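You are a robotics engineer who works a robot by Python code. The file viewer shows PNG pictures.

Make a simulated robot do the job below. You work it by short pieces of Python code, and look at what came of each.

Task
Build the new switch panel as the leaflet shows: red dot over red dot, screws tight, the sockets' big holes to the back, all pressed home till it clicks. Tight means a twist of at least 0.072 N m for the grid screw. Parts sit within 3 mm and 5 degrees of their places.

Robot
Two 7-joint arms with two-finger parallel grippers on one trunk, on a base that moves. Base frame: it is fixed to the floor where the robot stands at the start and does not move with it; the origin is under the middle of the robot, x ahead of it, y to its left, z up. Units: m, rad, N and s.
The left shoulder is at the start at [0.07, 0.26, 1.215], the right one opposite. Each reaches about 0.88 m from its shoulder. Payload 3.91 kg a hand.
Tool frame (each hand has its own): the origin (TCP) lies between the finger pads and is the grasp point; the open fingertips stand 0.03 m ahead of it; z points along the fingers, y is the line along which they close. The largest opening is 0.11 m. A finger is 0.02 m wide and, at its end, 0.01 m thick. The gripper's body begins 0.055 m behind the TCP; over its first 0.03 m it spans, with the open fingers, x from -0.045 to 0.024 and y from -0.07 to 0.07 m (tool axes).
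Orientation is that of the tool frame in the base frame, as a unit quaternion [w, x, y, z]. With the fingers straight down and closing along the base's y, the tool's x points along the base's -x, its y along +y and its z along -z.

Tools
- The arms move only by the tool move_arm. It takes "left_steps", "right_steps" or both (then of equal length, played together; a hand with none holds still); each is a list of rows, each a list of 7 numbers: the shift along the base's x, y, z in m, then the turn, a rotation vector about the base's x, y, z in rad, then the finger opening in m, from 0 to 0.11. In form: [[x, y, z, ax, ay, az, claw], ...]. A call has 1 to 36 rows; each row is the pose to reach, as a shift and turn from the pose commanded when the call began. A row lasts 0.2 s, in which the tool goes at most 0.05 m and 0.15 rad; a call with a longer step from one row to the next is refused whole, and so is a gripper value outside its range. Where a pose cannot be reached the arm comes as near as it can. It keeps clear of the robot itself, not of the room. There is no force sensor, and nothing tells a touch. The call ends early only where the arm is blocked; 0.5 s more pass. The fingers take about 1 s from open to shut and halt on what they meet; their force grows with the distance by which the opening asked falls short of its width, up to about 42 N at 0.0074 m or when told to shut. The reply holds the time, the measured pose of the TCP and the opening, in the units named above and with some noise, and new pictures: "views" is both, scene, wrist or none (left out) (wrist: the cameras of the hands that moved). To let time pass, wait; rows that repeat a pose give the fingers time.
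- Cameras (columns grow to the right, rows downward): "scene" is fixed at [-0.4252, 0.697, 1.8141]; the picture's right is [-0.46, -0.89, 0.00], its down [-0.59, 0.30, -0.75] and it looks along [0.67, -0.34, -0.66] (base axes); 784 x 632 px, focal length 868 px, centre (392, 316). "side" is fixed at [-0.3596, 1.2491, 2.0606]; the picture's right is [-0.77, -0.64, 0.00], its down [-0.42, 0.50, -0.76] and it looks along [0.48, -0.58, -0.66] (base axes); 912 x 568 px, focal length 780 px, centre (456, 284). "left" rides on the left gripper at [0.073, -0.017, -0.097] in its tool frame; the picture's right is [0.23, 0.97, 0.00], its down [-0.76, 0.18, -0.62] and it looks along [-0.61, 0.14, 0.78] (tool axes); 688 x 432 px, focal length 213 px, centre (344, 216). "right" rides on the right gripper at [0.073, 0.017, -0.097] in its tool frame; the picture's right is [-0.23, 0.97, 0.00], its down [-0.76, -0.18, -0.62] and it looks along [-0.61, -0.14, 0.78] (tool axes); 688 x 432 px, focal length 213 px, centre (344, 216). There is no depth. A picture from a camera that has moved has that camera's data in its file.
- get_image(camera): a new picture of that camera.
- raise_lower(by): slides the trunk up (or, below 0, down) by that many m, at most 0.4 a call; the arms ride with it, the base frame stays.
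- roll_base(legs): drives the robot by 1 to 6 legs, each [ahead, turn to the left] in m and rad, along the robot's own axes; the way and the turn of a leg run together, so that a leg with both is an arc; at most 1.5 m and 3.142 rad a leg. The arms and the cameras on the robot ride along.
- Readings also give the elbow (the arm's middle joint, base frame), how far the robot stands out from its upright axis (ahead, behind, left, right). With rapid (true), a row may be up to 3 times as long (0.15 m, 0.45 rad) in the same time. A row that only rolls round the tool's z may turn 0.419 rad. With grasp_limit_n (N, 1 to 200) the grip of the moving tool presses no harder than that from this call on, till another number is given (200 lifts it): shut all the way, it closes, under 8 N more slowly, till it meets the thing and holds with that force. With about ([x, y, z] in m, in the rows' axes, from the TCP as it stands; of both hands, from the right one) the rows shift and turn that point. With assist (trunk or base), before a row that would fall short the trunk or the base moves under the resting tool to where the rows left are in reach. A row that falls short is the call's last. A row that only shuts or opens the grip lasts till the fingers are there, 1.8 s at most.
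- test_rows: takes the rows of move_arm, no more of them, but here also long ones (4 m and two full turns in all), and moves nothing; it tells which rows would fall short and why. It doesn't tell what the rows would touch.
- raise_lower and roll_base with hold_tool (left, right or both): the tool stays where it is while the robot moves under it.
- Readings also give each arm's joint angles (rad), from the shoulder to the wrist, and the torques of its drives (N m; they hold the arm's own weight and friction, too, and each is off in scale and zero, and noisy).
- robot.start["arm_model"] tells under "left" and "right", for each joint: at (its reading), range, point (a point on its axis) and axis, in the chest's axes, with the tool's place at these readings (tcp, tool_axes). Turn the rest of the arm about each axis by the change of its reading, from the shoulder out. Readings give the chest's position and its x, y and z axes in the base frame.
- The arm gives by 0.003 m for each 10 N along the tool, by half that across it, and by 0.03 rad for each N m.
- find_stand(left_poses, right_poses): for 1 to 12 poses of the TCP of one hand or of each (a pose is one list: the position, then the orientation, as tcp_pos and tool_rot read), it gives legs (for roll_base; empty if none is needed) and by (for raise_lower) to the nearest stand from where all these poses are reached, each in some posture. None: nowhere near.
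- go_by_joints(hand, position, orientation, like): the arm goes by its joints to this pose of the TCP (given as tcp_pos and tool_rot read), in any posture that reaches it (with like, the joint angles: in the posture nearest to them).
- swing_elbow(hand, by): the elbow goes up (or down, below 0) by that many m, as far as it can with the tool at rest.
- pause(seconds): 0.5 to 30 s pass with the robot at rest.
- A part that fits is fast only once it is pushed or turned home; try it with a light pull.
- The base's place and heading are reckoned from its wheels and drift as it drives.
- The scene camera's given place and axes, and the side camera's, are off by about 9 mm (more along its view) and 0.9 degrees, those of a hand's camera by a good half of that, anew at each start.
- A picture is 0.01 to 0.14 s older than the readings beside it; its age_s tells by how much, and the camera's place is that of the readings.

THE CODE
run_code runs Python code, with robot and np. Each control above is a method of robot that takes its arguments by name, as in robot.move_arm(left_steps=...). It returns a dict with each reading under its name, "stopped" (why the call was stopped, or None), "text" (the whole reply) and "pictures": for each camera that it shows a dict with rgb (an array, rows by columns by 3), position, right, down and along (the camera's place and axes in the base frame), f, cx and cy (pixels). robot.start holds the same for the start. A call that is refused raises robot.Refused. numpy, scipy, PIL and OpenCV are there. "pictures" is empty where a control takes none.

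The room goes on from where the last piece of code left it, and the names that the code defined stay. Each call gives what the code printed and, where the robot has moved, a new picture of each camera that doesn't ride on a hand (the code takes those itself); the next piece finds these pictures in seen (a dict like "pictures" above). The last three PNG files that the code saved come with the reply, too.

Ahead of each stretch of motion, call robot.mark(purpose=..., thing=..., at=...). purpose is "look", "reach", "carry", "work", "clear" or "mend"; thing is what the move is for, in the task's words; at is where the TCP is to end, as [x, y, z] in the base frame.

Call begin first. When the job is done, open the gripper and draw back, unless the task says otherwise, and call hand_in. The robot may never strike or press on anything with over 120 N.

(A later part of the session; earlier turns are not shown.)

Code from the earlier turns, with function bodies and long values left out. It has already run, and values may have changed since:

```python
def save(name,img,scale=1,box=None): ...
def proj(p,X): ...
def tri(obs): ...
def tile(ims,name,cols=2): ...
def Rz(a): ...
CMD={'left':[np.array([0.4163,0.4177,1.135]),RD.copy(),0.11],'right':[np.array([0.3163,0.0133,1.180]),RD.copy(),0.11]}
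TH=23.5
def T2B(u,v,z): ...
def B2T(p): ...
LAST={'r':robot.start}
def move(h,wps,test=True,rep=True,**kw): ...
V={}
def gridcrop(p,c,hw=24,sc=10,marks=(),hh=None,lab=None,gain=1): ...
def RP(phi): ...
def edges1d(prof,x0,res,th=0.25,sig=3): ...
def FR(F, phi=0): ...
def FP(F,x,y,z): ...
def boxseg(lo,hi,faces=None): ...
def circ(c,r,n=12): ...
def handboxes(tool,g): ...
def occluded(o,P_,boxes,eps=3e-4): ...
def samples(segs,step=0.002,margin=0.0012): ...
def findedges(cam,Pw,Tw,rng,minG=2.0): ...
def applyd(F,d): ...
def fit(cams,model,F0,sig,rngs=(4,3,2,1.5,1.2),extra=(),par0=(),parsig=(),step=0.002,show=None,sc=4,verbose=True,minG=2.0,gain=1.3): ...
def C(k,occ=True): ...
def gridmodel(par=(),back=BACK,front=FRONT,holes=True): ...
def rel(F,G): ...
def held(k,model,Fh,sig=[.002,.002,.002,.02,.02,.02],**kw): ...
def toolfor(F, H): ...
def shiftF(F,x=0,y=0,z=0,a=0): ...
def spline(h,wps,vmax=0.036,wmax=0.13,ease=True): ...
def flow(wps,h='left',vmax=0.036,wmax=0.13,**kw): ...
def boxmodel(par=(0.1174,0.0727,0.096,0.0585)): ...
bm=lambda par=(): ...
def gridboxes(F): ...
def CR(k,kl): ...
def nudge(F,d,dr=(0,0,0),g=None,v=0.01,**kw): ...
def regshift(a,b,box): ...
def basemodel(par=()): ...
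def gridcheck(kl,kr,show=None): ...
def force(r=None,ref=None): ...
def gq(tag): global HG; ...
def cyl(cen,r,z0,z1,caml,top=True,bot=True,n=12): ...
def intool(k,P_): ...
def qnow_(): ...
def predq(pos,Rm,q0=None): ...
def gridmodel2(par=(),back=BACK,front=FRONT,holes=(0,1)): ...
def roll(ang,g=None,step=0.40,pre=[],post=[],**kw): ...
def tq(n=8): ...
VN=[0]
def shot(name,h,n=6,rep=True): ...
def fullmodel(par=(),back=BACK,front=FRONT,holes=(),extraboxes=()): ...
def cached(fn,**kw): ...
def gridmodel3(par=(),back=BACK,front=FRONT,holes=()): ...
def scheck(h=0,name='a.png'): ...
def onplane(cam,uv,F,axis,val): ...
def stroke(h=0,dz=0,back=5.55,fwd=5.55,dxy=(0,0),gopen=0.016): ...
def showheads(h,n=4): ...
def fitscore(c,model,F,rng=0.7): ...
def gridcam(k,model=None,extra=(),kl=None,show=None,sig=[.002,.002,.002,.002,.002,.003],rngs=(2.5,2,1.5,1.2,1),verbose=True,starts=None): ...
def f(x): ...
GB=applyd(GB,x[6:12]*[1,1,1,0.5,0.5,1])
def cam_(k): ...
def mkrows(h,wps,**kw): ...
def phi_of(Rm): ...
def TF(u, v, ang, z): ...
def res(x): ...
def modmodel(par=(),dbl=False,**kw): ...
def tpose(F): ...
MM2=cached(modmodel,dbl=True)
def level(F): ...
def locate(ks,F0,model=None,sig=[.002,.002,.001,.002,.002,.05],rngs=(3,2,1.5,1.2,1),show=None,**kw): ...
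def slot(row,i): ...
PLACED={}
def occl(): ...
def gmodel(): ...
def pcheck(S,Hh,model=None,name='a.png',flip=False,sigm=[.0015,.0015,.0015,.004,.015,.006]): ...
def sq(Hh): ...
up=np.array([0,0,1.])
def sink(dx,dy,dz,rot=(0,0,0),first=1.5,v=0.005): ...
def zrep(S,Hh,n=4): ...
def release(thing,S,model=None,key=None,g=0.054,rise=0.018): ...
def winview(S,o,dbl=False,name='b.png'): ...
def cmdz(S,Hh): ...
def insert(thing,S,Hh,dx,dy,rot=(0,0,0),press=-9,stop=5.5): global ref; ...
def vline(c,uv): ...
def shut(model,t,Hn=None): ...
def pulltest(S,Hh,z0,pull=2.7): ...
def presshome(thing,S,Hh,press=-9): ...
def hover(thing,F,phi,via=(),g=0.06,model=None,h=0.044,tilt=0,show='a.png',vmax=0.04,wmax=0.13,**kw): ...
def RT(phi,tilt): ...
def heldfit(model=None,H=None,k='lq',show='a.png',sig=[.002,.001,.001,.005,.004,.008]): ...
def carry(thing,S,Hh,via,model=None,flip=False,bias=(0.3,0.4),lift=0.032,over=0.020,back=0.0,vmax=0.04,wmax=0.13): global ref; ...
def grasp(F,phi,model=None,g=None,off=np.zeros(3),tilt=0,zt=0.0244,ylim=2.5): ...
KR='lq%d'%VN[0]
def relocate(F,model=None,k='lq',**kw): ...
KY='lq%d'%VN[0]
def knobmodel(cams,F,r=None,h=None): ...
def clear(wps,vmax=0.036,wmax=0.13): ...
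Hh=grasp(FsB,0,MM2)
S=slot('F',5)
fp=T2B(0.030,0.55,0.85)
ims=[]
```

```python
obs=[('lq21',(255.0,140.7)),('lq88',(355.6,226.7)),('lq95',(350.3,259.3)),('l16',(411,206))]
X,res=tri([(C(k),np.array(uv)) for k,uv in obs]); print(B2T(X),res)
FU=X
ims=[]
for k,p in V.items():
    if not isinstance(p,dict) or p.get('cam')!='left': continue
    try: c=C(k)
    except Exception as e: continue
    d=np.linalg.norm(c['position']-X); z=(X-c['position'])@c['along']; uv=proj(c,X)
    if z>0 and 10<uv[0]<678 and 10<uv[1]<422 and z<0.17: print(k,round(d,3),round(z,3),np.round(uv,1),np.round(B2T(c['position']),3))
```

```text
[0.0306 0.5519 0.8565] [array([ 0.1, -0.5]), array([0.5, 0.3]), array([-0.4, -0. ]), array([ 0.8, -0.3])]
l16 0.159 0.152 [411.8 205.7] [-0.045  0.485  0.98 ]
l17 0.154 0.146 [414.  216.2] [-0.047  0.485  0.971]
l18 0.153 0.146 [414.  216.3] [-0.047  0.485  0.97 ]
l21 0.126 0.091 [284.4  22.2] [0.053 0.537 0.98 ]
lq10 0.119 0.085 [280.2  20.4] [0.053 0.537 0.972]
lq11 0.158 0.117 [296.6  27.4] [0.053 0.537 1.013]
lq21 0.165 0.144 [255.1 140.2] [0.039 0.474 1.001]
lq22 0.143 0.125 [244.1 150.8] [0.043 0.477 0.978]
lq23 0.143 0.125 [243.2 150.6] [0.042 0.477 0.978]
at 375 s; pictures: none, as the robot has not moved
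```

```python
ims=[]
for k in ['l17','lq10','lq21','lq22','lq88','lq95']:
    c=C(k); uv=proj(c,FU-[0,0,0.01]); print(k,np.round(uv,1),np.round(B2T(c['position']),3), np.round(np.linalg.norm(c['position']-FU),3))
    ims.append(gridcrop(V[k],uv,26,9,gain=1.5,lab=k))
tile(ims,'a.png',3)
print([k for k in V.keys() if not k.startswith('lq') and not k.startswith('rq')])
s=robot.get_image(camera='side'); save('b.png',s['pictures']['side'],1.5)
```

```text
l17 [410.5 207.5] [-0.047  0.485  0.971] 0.154
lq10 [285.6  22.4] [0.053 0.537 0.972] 0.119
lq21 [259.7 135.3] [0.039 0.474 1.001] 0.165
lq22 [250.  144.6] [0.043 0.477 0.978] 0.143
lq88 [355.7 219.8] [-0.008  0.672  0.998] 0.189
lq95 [349.8 251.8] [-0.044  0.703  0.998] 0.22
['scene0', 'side0', 'left0', 'right0', 'r1', 'r2', 'l1', 'r3', 'scene1', 'side1', 'l2', 'r4', 'scene2', 'side2', 'l3', 'l4', 'l5', 'l6', 'l7', 'r5', 'l8', 'r6', 'l9', 'r7', 'l10', 'r8', 'l11', 'r9', 'l12', 'r10', 'r11', 'scene3', 'side3', 'l13', 'r12', 'l14', 'r13', 'l15', 'r15', 'l16', 'l17', 'r17', 'l18', 'l19', 'r19', 'l20', 'r20', 'l21', 'r21', 'scene4', 'side4', 'sc', 'sd']
at 375 s; pictures: a.png, b.png
```

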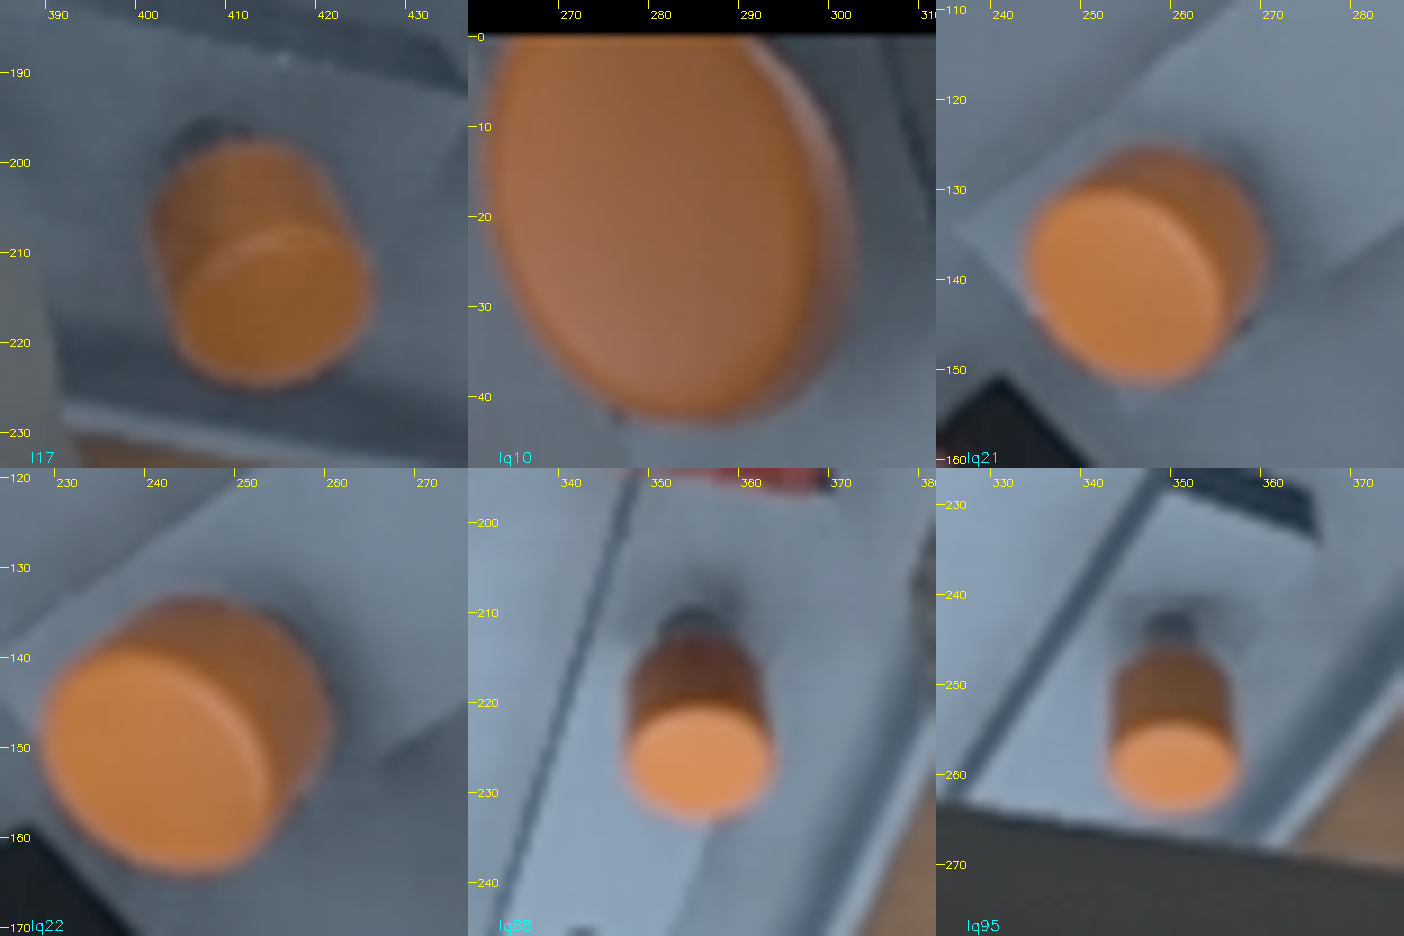

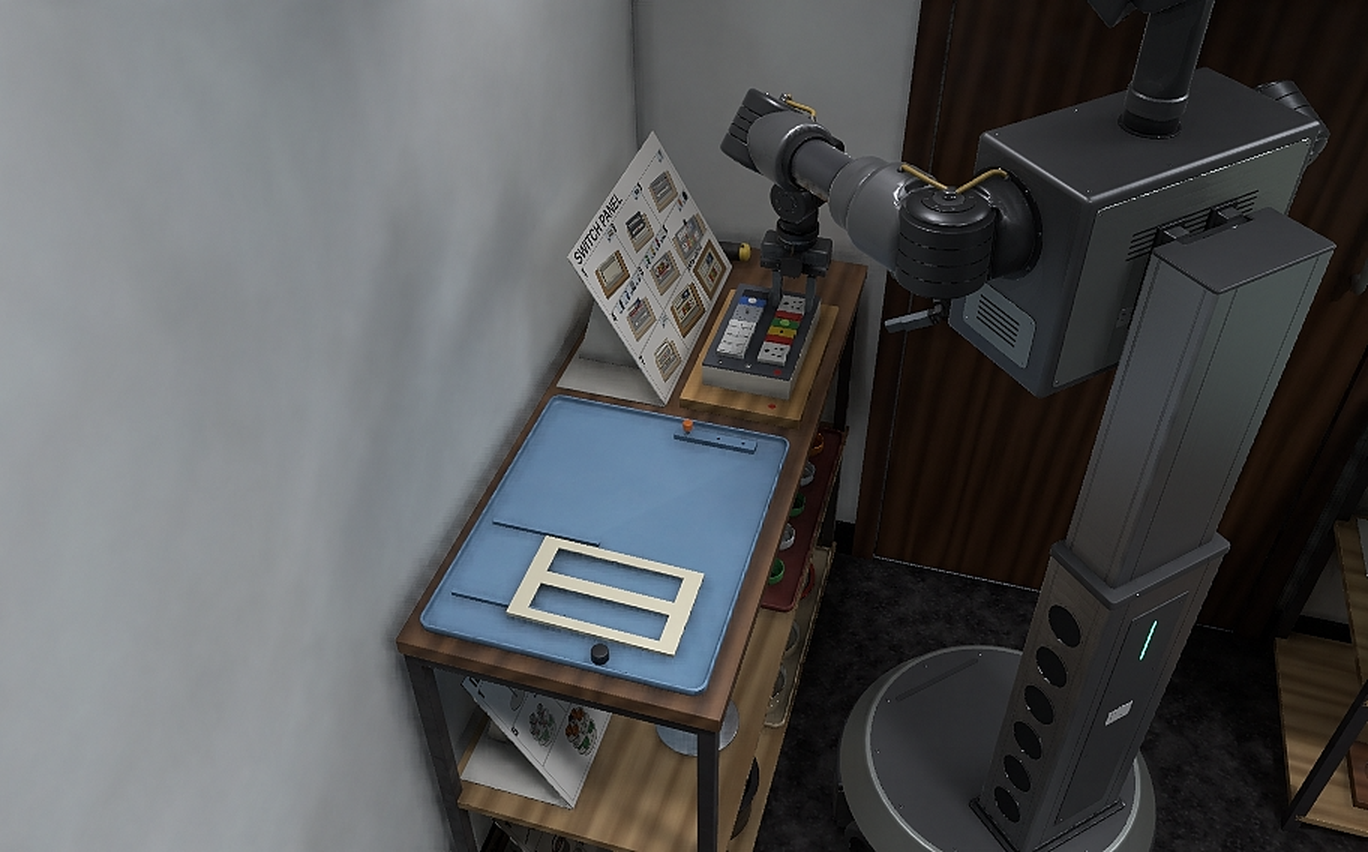

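```python
def cylmodel(cams,F,r=None,h=None,n=20,bot=True):
    cl_=[F[1].T@(c['position']-F[0]) for c in cams]
    def m(par=()):
        r_,h_=(par if len(par) else (r,h))
        return cyl(np.zeros(3),r_,-h_,0,cl_[0],n=n,bot=bot),[]
    return m
F0=(FU,Rz(TH-90))
ims=[]
for k in ['l17','lq21','lq22','lq88','lq95']:
    c=C(k); o=fit([c],cylmodel([c],F0),F0,[.002,.002,.0003,.002,.002,1e-4],par0=(0.0068,0.012),parsig=(.002,.003),rngs=(3,2,1.5,1.2,1),step=0.0007,sc=9,gain=1.5); print(k,np.round(B2T(o['F'][0]),4)); ims+=o['ims']
tile(ims,'a.png',3)
for k in ['r1','r2','r3','r4','l1','l2','l3','l4']:
    print(k,np.round(B2T(V[k]['position']),3))
tile([V[k]['rgb'] for k in ['r1','r2','r3','r4','l1','l2']],'b.png',2)
```

```text
fit d [-0.65  0.83  0.    0.13  0.06  0.  ] sd [0.3  0.26 0.3  2.   2.   0.1 ] par [ 7.17 11.08] n [(54, 58)] mad [0.19]
l17 [0.0299 0.5528 0.8565]
fit d [-0.42  0.6   0.01 -0.04  0.09 -0.  ] sd [0.08 0.23 0.3  2.   1.99 0.1 ] par [ 7.25 11.51] n [(58, 58)] mad [0.14]
lq21 [0.0302 0.5525 0.8565]
fit d [ 0.05  1.88  0.03 -0.03  0.04 -0.  ] sd [0.07 0.24 0.3  2.   1.99 0.1 ] par [ 7.42 11.49] n [(58, 58)] mad [0.07]
lq22 [0.0306 0.5538 0.8565]
fit d [-0.33 -0.08 -0.    0.01 -0.02 -0.  ] sd [0.15 0.34 0.3  2.   2.   0.1 ] par [ 7.17 11.39] n [(58, 58)] mad [0.14]
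lq88 [0.0302 0.5518 0.8565]
fit d [ 0.54  0.08  0.    0.   -0.    0.  ] sd [0.88 1.59 0.3  2.   2.   0.1 ] par [ 6.79 11.58] n [(8, 8)] mad [0.04]
lq95 [0.0311 0.552  0.8565]
r1 [0.269 0.397 1.111]
r2 [0.328 0.46  1.111]
r3 [0.187 0.311 1.084]
r4 [0.298 0.211 1.082]
l1 [-0.245  0.442  1.371]
l2 [-0.055  0.495  1.373]
l3 [-0.085  0.607  1.087]
l4 [-0.083  0.606  0.978]
at 375 s; pictures: a.png, b.png
```

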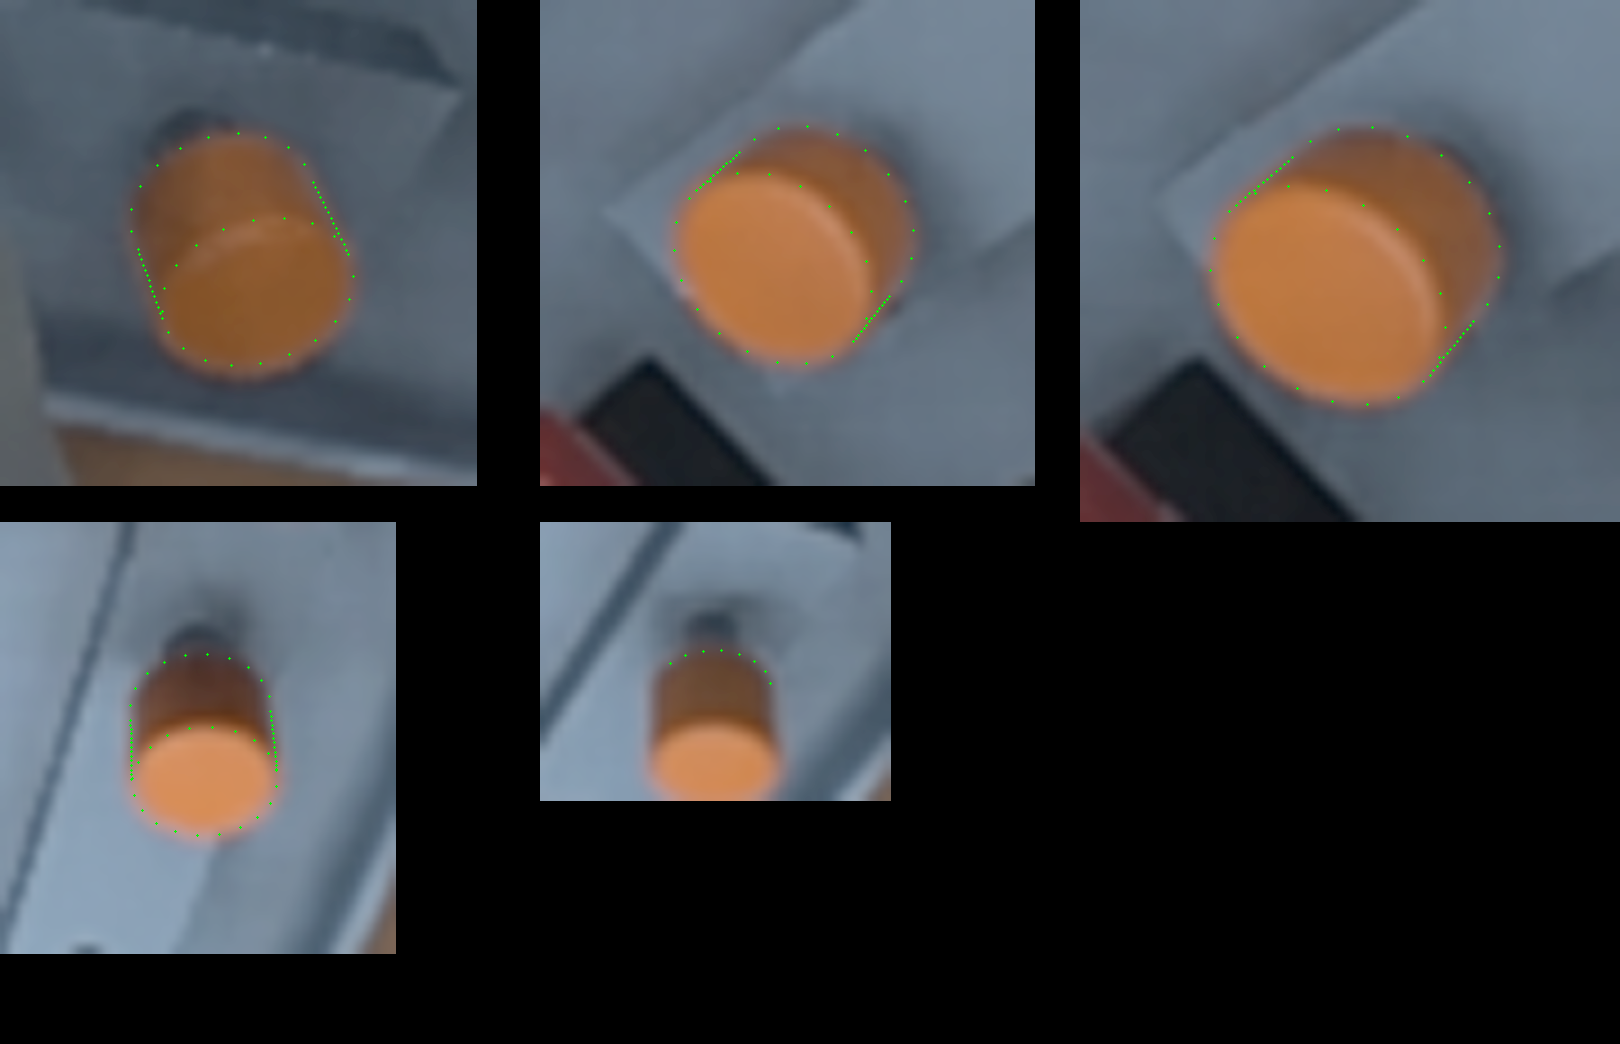

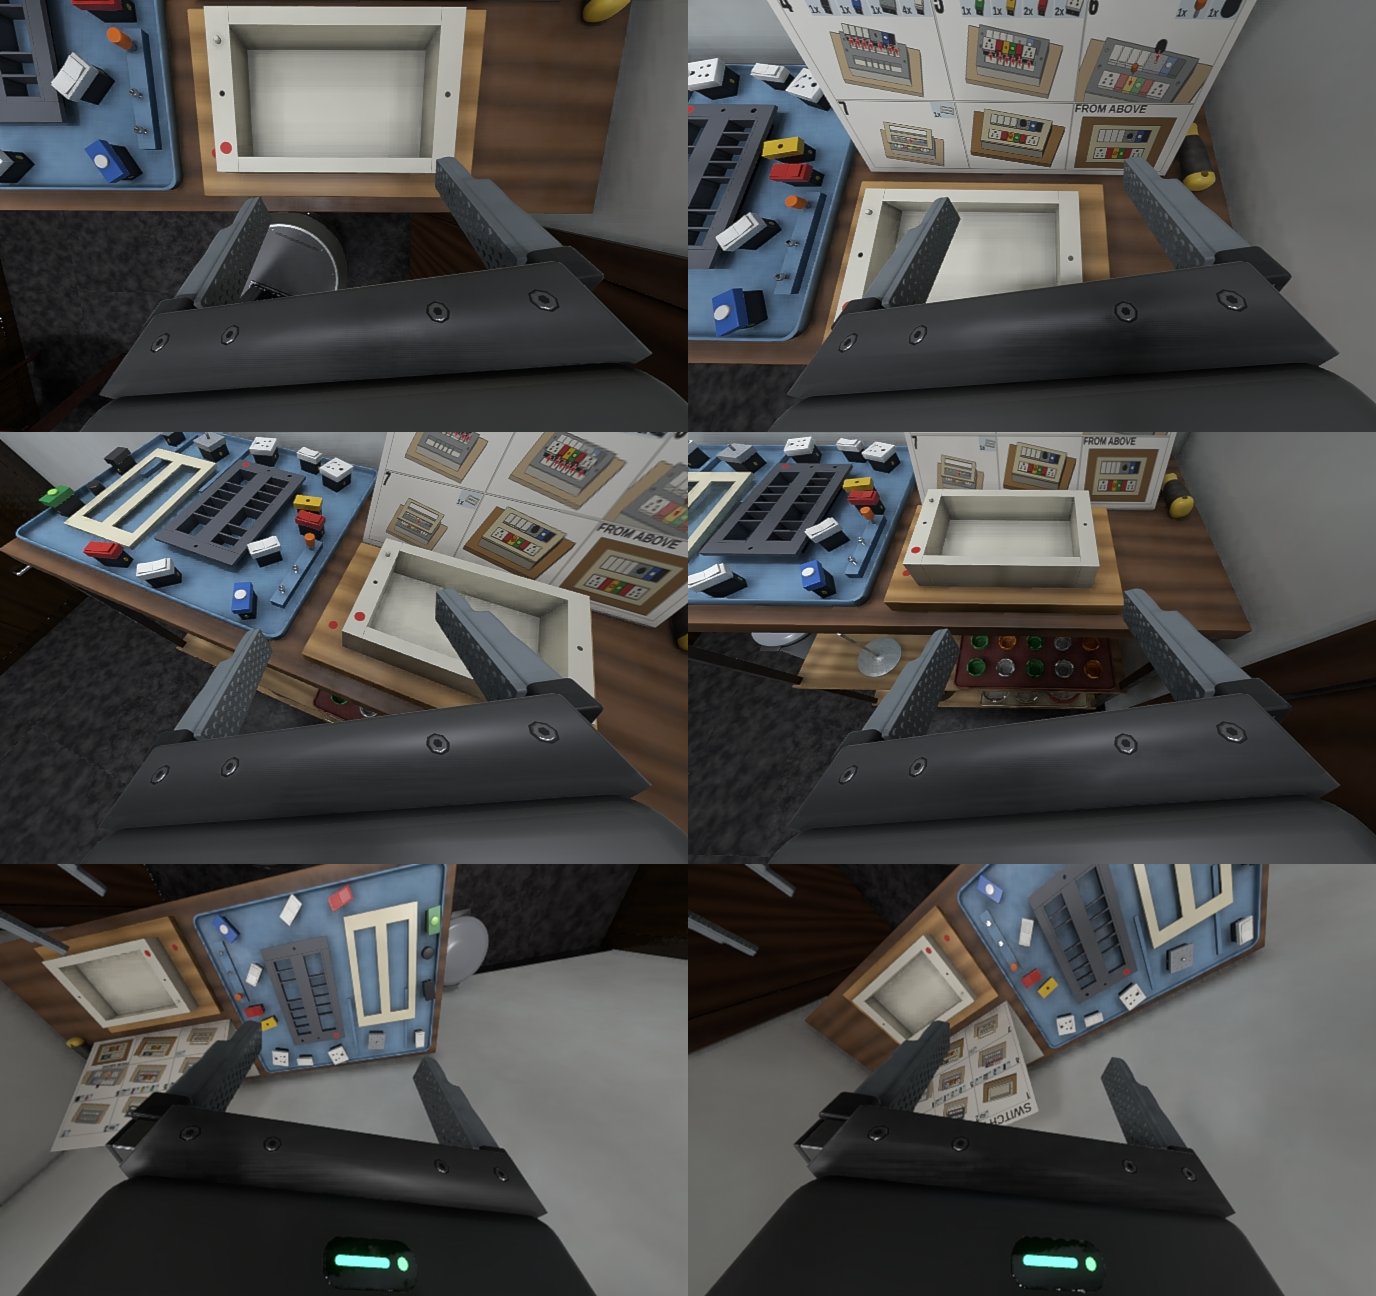

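```python
save('a.png',V['r2'],4,box=(160,0,560,180))
save('b.png',V['r3'],4,box=(360,0,688,220))
```

```text
at 375 s; pictures: a.png, b.png
```

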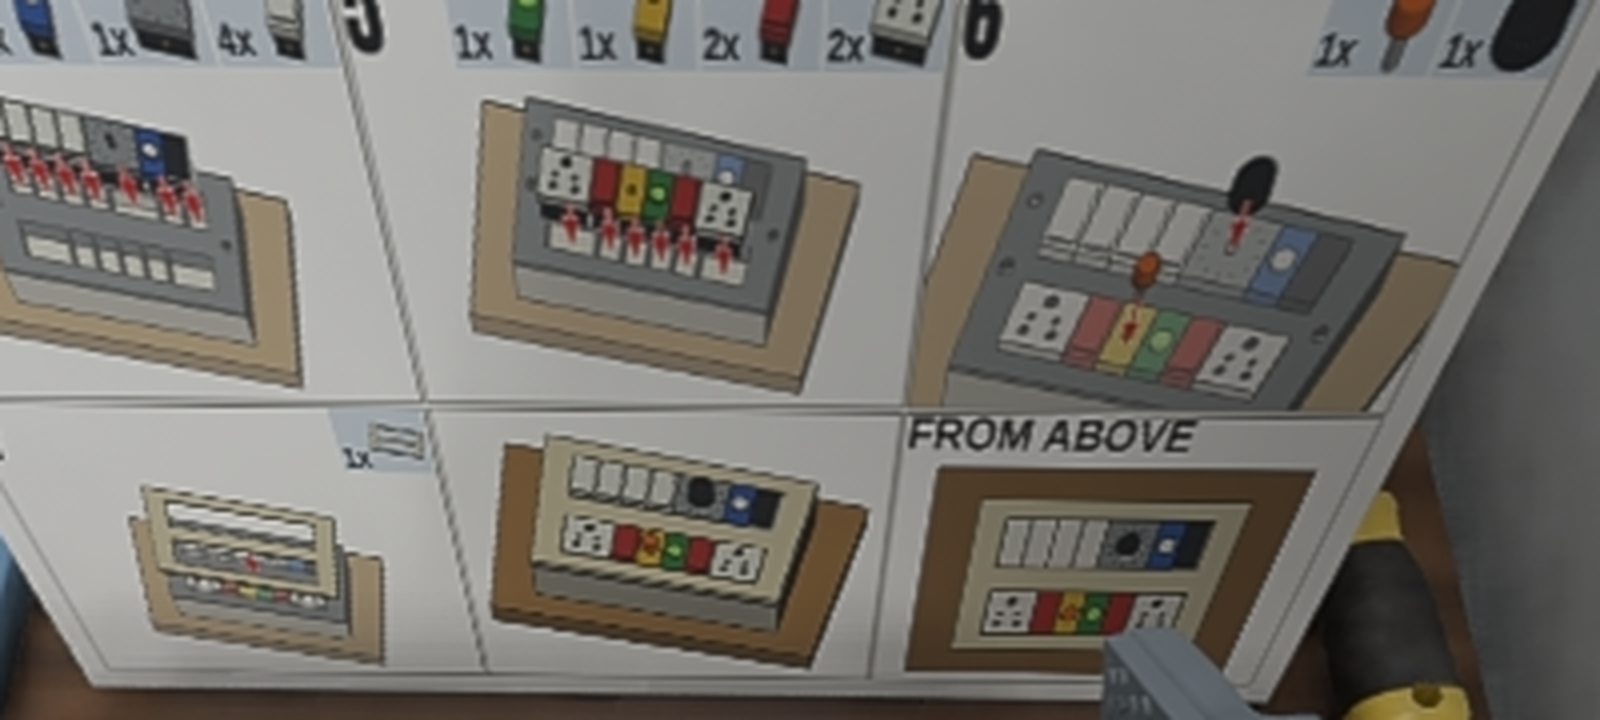

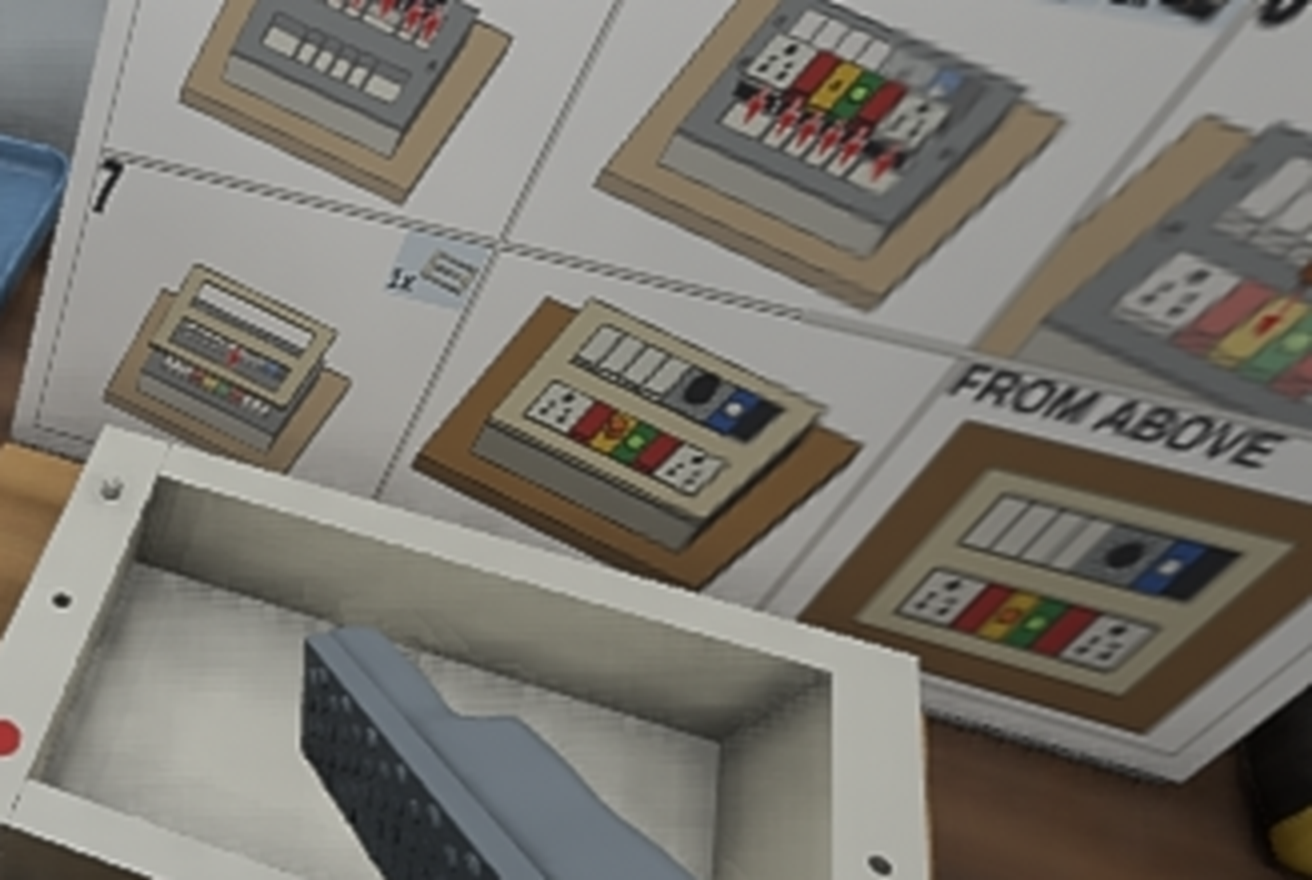

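```python
release('socket',S,MM2,key=('F',5),rise=0.02)
FF=(T2B(0.0303,0.5525,0.8565),Rz(TH-90))
Rg=RP(0); print(np.round(Rg,3),np.round(FR(FF,0),3))
pg=FF[0]+0.022*up
wps=[(T2B(0.24,0.475,0.958),Rg,0.05),(T2B(0.09,0.535,0.95),Rg,0.036),(FF[0]+0.060*up,Rg,0.032),(FF[0]+0.042*up,Rg,0.032,0.012)]
w,lf=clear(wps,0.04,0.13); assert w>0.007 and lf>0.012
robot.mark(purpose='reach',thing='fuse',at=[float(x) for x in pg])
r=flow(wps,vmax=0.04)
shot('lq','left',8); c=C('lq')
o=fit([c],cylmodel([c],FF),FF,[.003,.003,.0005,.002,.002,1e-4],par0=(0.0072,0.0115),parsig=(.0003,.001),rngs=(4,3,2,1.5,1.2,1),step=0.0007,sc=12,gain=1.5,show='a.png')
print(np.round(B2T(o['F'][0]),4),np.round(intool('lq',o['F'][0])*1e3,2)); save('b.png',V['lq'],1.5)
```

```text
[[ 0.399 -0.917  0.   ]
 [-0.917 -0.399  0.   ]
 [ 0.     0.    -1.   ]] [[ 0.399 -0.917  0.   ]
 [-0.917 -0.399  0.   ]
 [ 0.     0.    -1.   ]]
rows 10 wall mm 201.5 leaflet mm 64.1
left t 378.8 stop None pos [0.52   0.1932 0.899 ] err mm [1.2 0.7 0.5] rot err mrad [-5.   3.3  2.9] grip 0.0318 q [1.452, 0.876, -2.133, 1.768, -0.937, -0.19, -1.501]
lq tool-cmd mm [1.34 0.58 0.1 ] mrad [-2.3  2.9  0.6] meas-cam [-0.19  0.19  0.81]
fit d [ 0.84 -0.16 -0.   -0.03  0.01  0.  ] sd [0.35 0.14 0.5  2.   2.   0.1 ] par [ 7.31 11.16] n [(55, 58)] mad [0.16]
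[0.0311 0.5523 0.8565] [ 0.8   1.46 42.11]
at 379 s; pictures: scene, side, a.png, b.png
```

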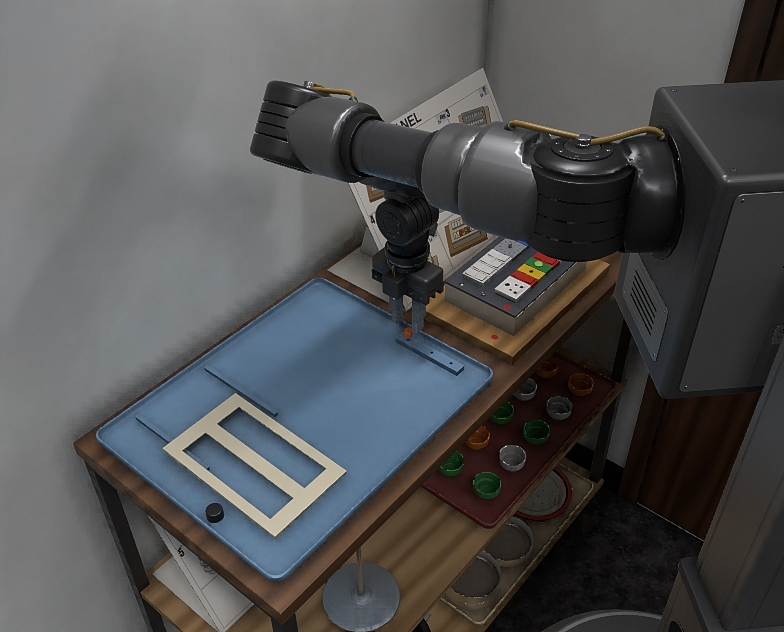

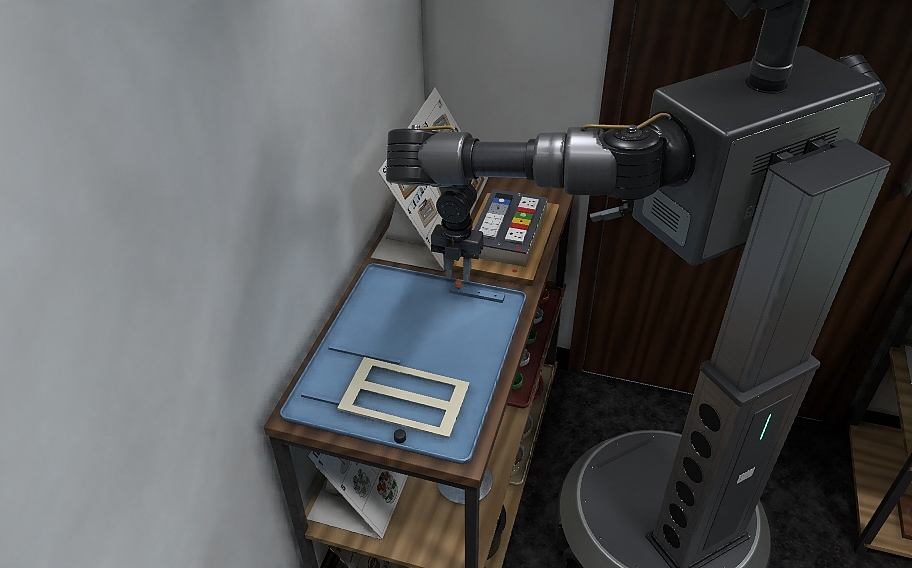

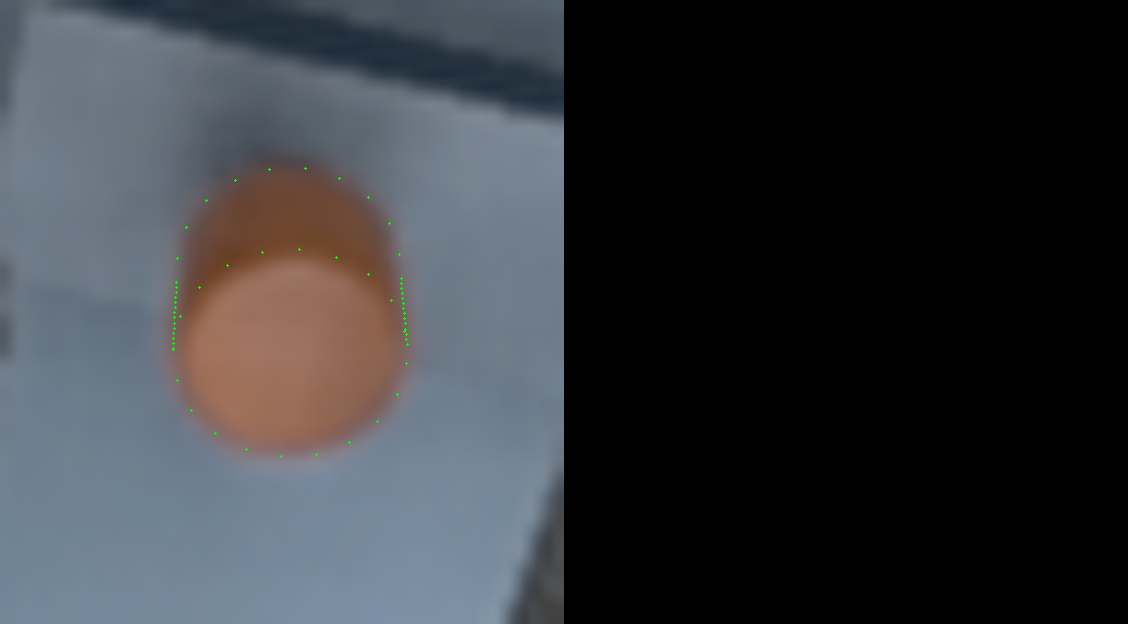

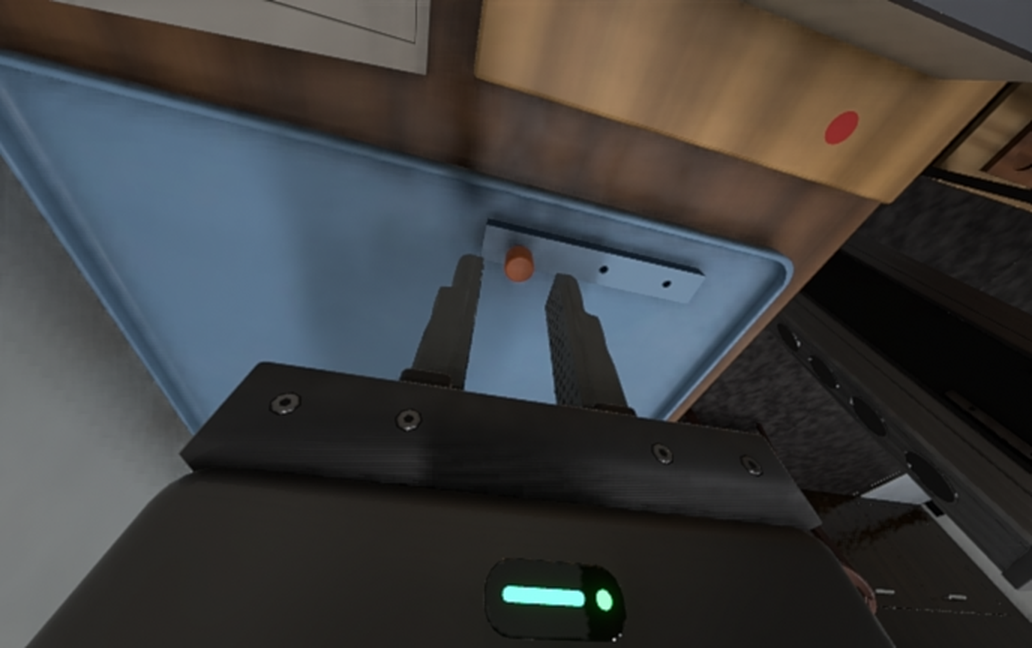

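```python
KF='lq%d'%VN[0]
ob=[]
for k,(u,v) in [('l17',(0.0299,0.5528)),('lq21',(0.0302,0.5525)),('lq88',(0.0302,0.5518)),(KF,(0.0311,0.5523)),(KF,(0.0311,0.5523))]:
    ob.append((C(k),proj(C(k),T2B(u,v,0.8565))))
X,res=tri(ob); print(B2T(X),res)
FF=(T2B(0.0306,0.5522,0.8560),Rz(TH-90))
move('left',[(FF[0]+(0.0220-0.0006)*up,Rg,0.032,0.009)])
shot('lq','left',8); c=C('lq')
o=fit([c],cylmodel([c],FF),FF,[.003,.003,.0005,.002,.002,1e-4],par0=(0.0072,0.0113),parsig=(.0003,.001),rngs=(4,3,2,1.5,1.2,1),step=0.0007,sc=12,gain=1.5,show='a.png')
print(np.round(B2T(o['F'][0]),4),np.round(intool('lq',o['F'][0])*1e3,2))
tile([o['ims'][0],gridcrop(V['lq'],(344,190),44,8,hh=36,gain=1.8)],'a.png',2)
```

```text
[0.0304 0.5524 0.8563] [array([-1. ,  0.3]), array([-0. , -0.5]), array([ 0.4, -0.6]), array([-0.3,  0.6]), array([-0.3,  0.6])]
left t 379.8 stop None pos [0.5184 0.1931 0.8753] err mm [-0.2  1.  -2.1] rot err mrad [0.  0.  2.9] grip 0.0318 q [1.401, 0.857, -2.135, 1.719, -0.895, -0.202, -1.525]
lq tool-cmd mm [ 0.33  0.78 -1.52] mrad [-1.7  3.6  1.6] meas-cam [-1.06  0.38 -1.16]
fit d [ 1.25  0.01 -0.01 -0.06  0.02  0.  ] sd [0.37 0.13 0.49 2.   2.   0.1 ] par [ 7.27 11.19] n [(52, 56)] mad [0.13]
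[0.0319 0.5522 0.856 ] [ 1.83  0.52 19.89]
at 380 s; pictures: scene, side, a.png
```

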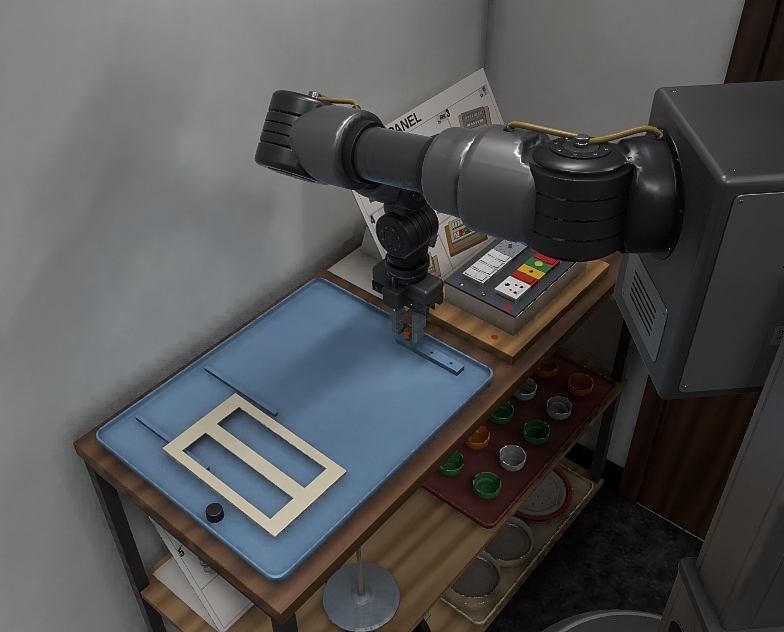

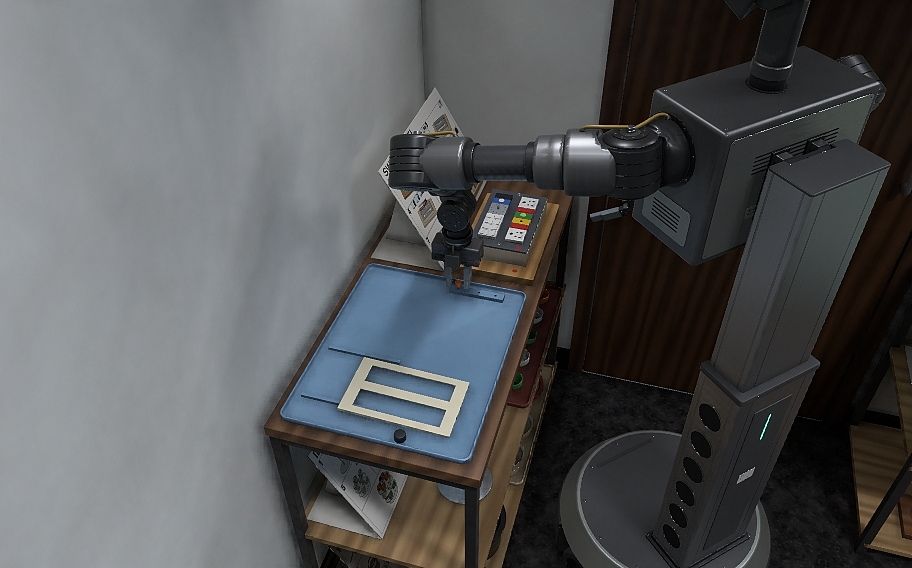

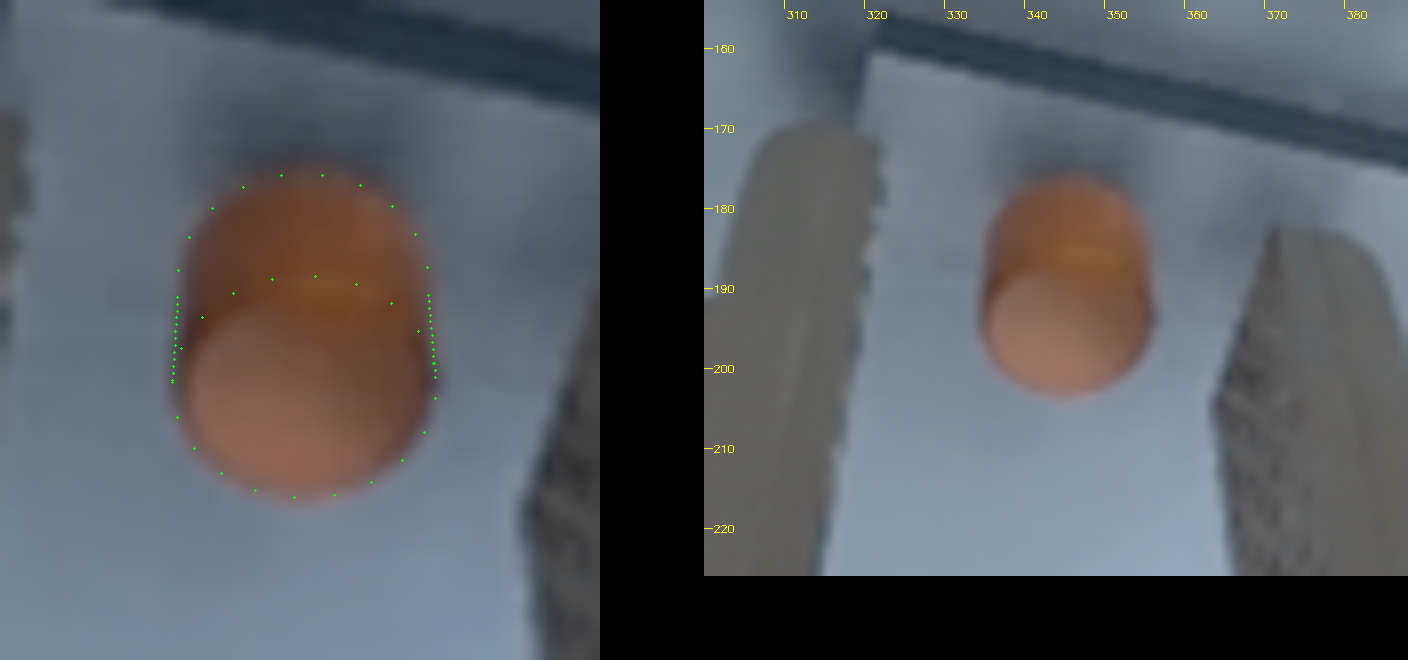

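```python
p,Rm,_=CMD['left']; p2=p+0.0017*up+T2B(0.0005,0,0)
move('left',[(p2,Rm,0.026),(p2,Rm,0.0)])
shot('lq','left',8); c=C('lq')
o=fit([c],cylmodel([c],FF),FF,[.003,.003,.0005,.002,.002,1e-4],par0=(0.0072,0.0113),parsig=(.0003,.001),rngs=(3,2,1.5,1.2,1),step=0.0007,sc=12,gain=1.5,show='a.png')
print(np.round(B2T(o['F'][0]),4),np.round(intool('lq',o['F'][0])*1e3,2),LAST['r']['left_grip_width'])
tile([o['ims'][0],gridcrop(V['lq'],(344,190),44,8,hh=36,gain=1.8)],'a.png',2)
```

```text
left t 380.5 stop None pos [0.5176 0.1944 0.8776] err mm [-1.2  2.7 -1.5] rot err mrad [-1.7  1.1  2.9] grip 0.0129 q [1.405, 0.859, -2.135, 1.724, -0.899, -0.201, -1.524]
lq tool-cmd mm [-0.61  2.35 -0.72] mrad [-2.5  2.6 -0.5] meas-cam [-1.19  0.77 -1.56]
fit d [-1.   -0.13  0.04 -0.02 -0.05 -0.  ] sd [0.4  0.44 0.5  2.   2.   0.1 ] par [ 7.23 11.86] n [(15, 16)] mad [0.16]
[0.0296 0.5521 0.856 ] [ 0.86  0.43 22.35] 0.0129
at 381 s; pictures: scene, side, a.png
```

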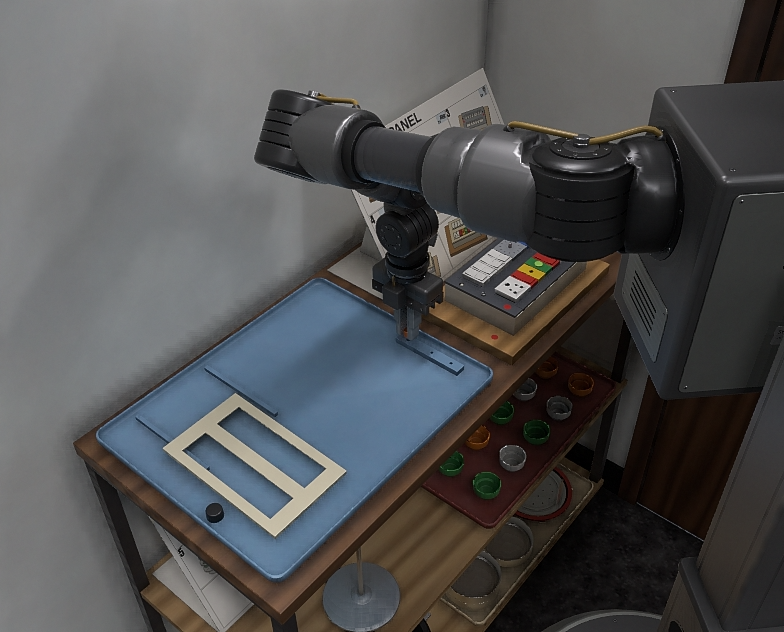

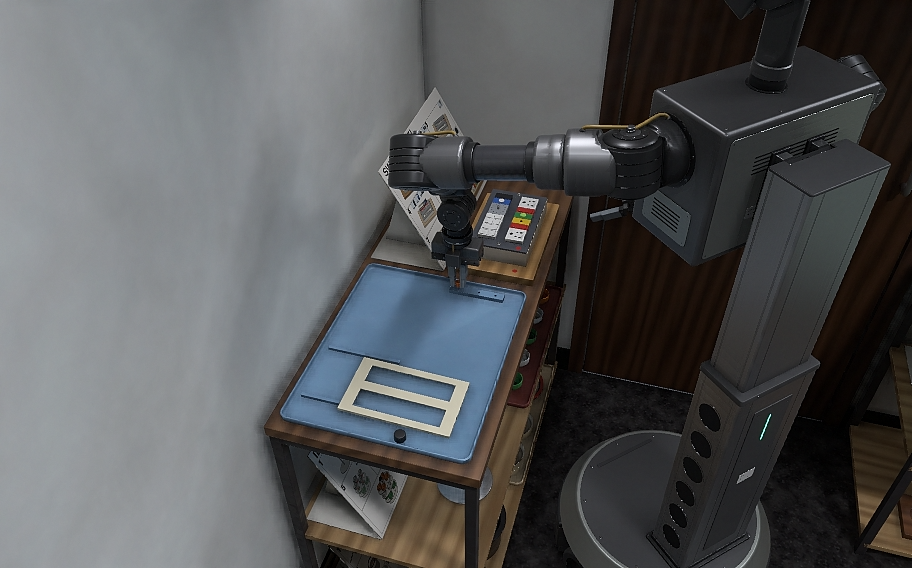

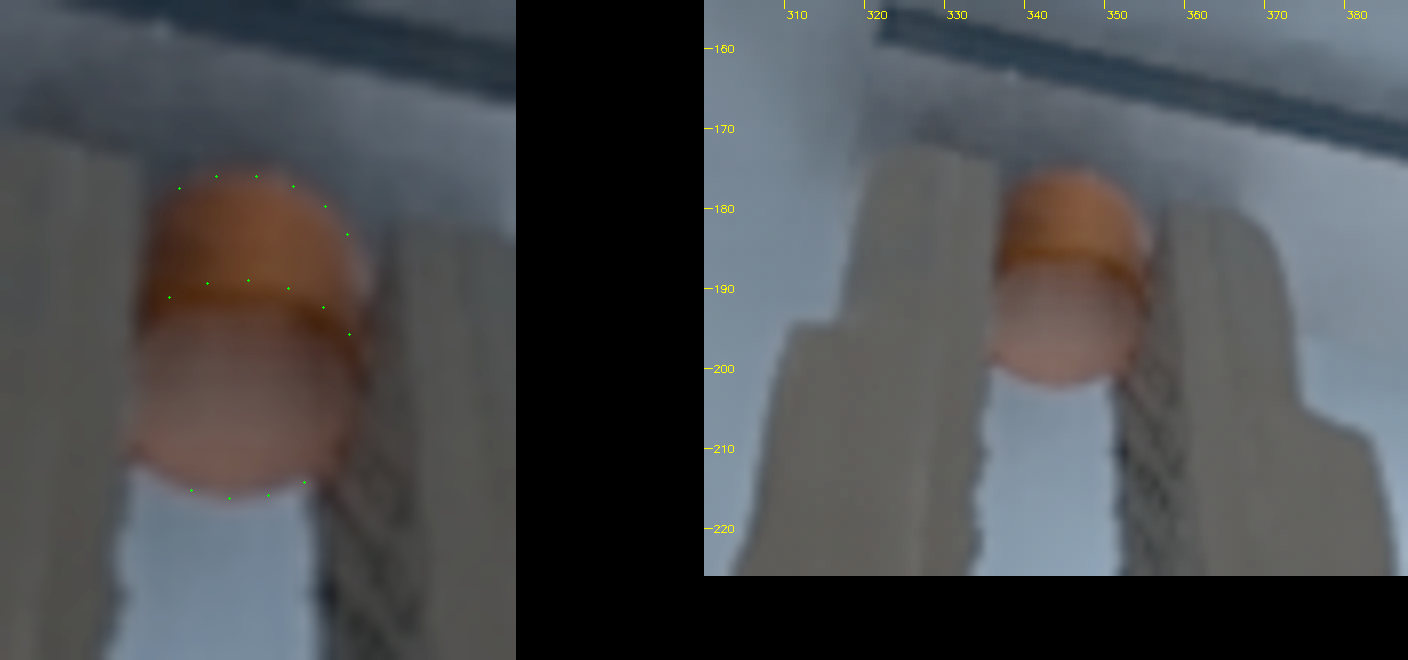

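```python
HF=(np.array([0.0009,0.0002,0.0224]),np.diag([1.,-1,-1]))
SY=slot('F',2); print(B2T(SY[0]), np.round(rel(PLACED[('F',2)][0],SY),2))
Rt=FR(GB,0); pt=SY[0]+0.0114*up-Rt@HF[0]
p,Rm,_=CMD['left']
wps=[(p+0.022*up,Rm,0.0,0.012),(T2B(0.065,0.537,0.950),Rm,0.0),(T2B(0.16,0.49,0.975),Rt,0.0),(pt+0.040*up,Rt,0.0),(pt+0.0255*up,Rt,0.0,0.009)]
w,lf=clear(wps,0.04,0.13); assert w>0.007 and lf>0.012
D=spline('left',wps,0.04,0.13); print([np.round(B2T(d[0]),3).tolist() for d in D])
robot.mark(purpose='carry',thing='fuse',at=[float(x) for x in pt])
r=flow(wps,vmax=0.04); ref=np.array(r['left_joint torques'])
shot('lq','left',8); shot('rq','right',8)
cr=C('rq')
tile([gridcrop(V['lq'],(344,175),44,10,hh=36,gain=1.8),gridcrop(V['rq'],proj(cr,SY[0]+0.012*up),29,15,hh=24,gain=1.8)],'a.png',2)
save('b.png',V['lq'],1.5)
```

```text
[0.2462 0.4512 0.8981] [[0. 0. 0.]
 [0. 0. 0.]]
rows 11 wall mm 201.8 leaflet mm 59.2
[[0.031, 0.552, 0.886], [0.031, 0.552, 0.901], [0.047, 0.545, 0.931], [0.073, 0.533, 0.954], [0.103, 0.518, 0.966], [0.137, 0.501, 0.973], [0.172, 0.484, 0.975], [0.215, 0.465, 0.974], [0.244, 0.452, 0.972], [0.245, 0.451, 0.968], [0.245, 0.451, 0.957]]
left t 383.2 stop None pos [ 0.5138 -0.0456  0.9555] err mm [ 2.1 -0.6 -1.9] rot err mrad [-2.   0.2  2.3] grip 0.0122 q [1.531, 0.328, -1.983, 1.581, -1.145, -0.044, -1.11]
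lq tool-cmd mm [ 1.71 -0.82 -0.95] mrad [-0.6 -1.3  1.1] meas-cam [ 0.69  0.44 -1.92]
at 383 s; pictures: scene, side, a.png, b.png
```

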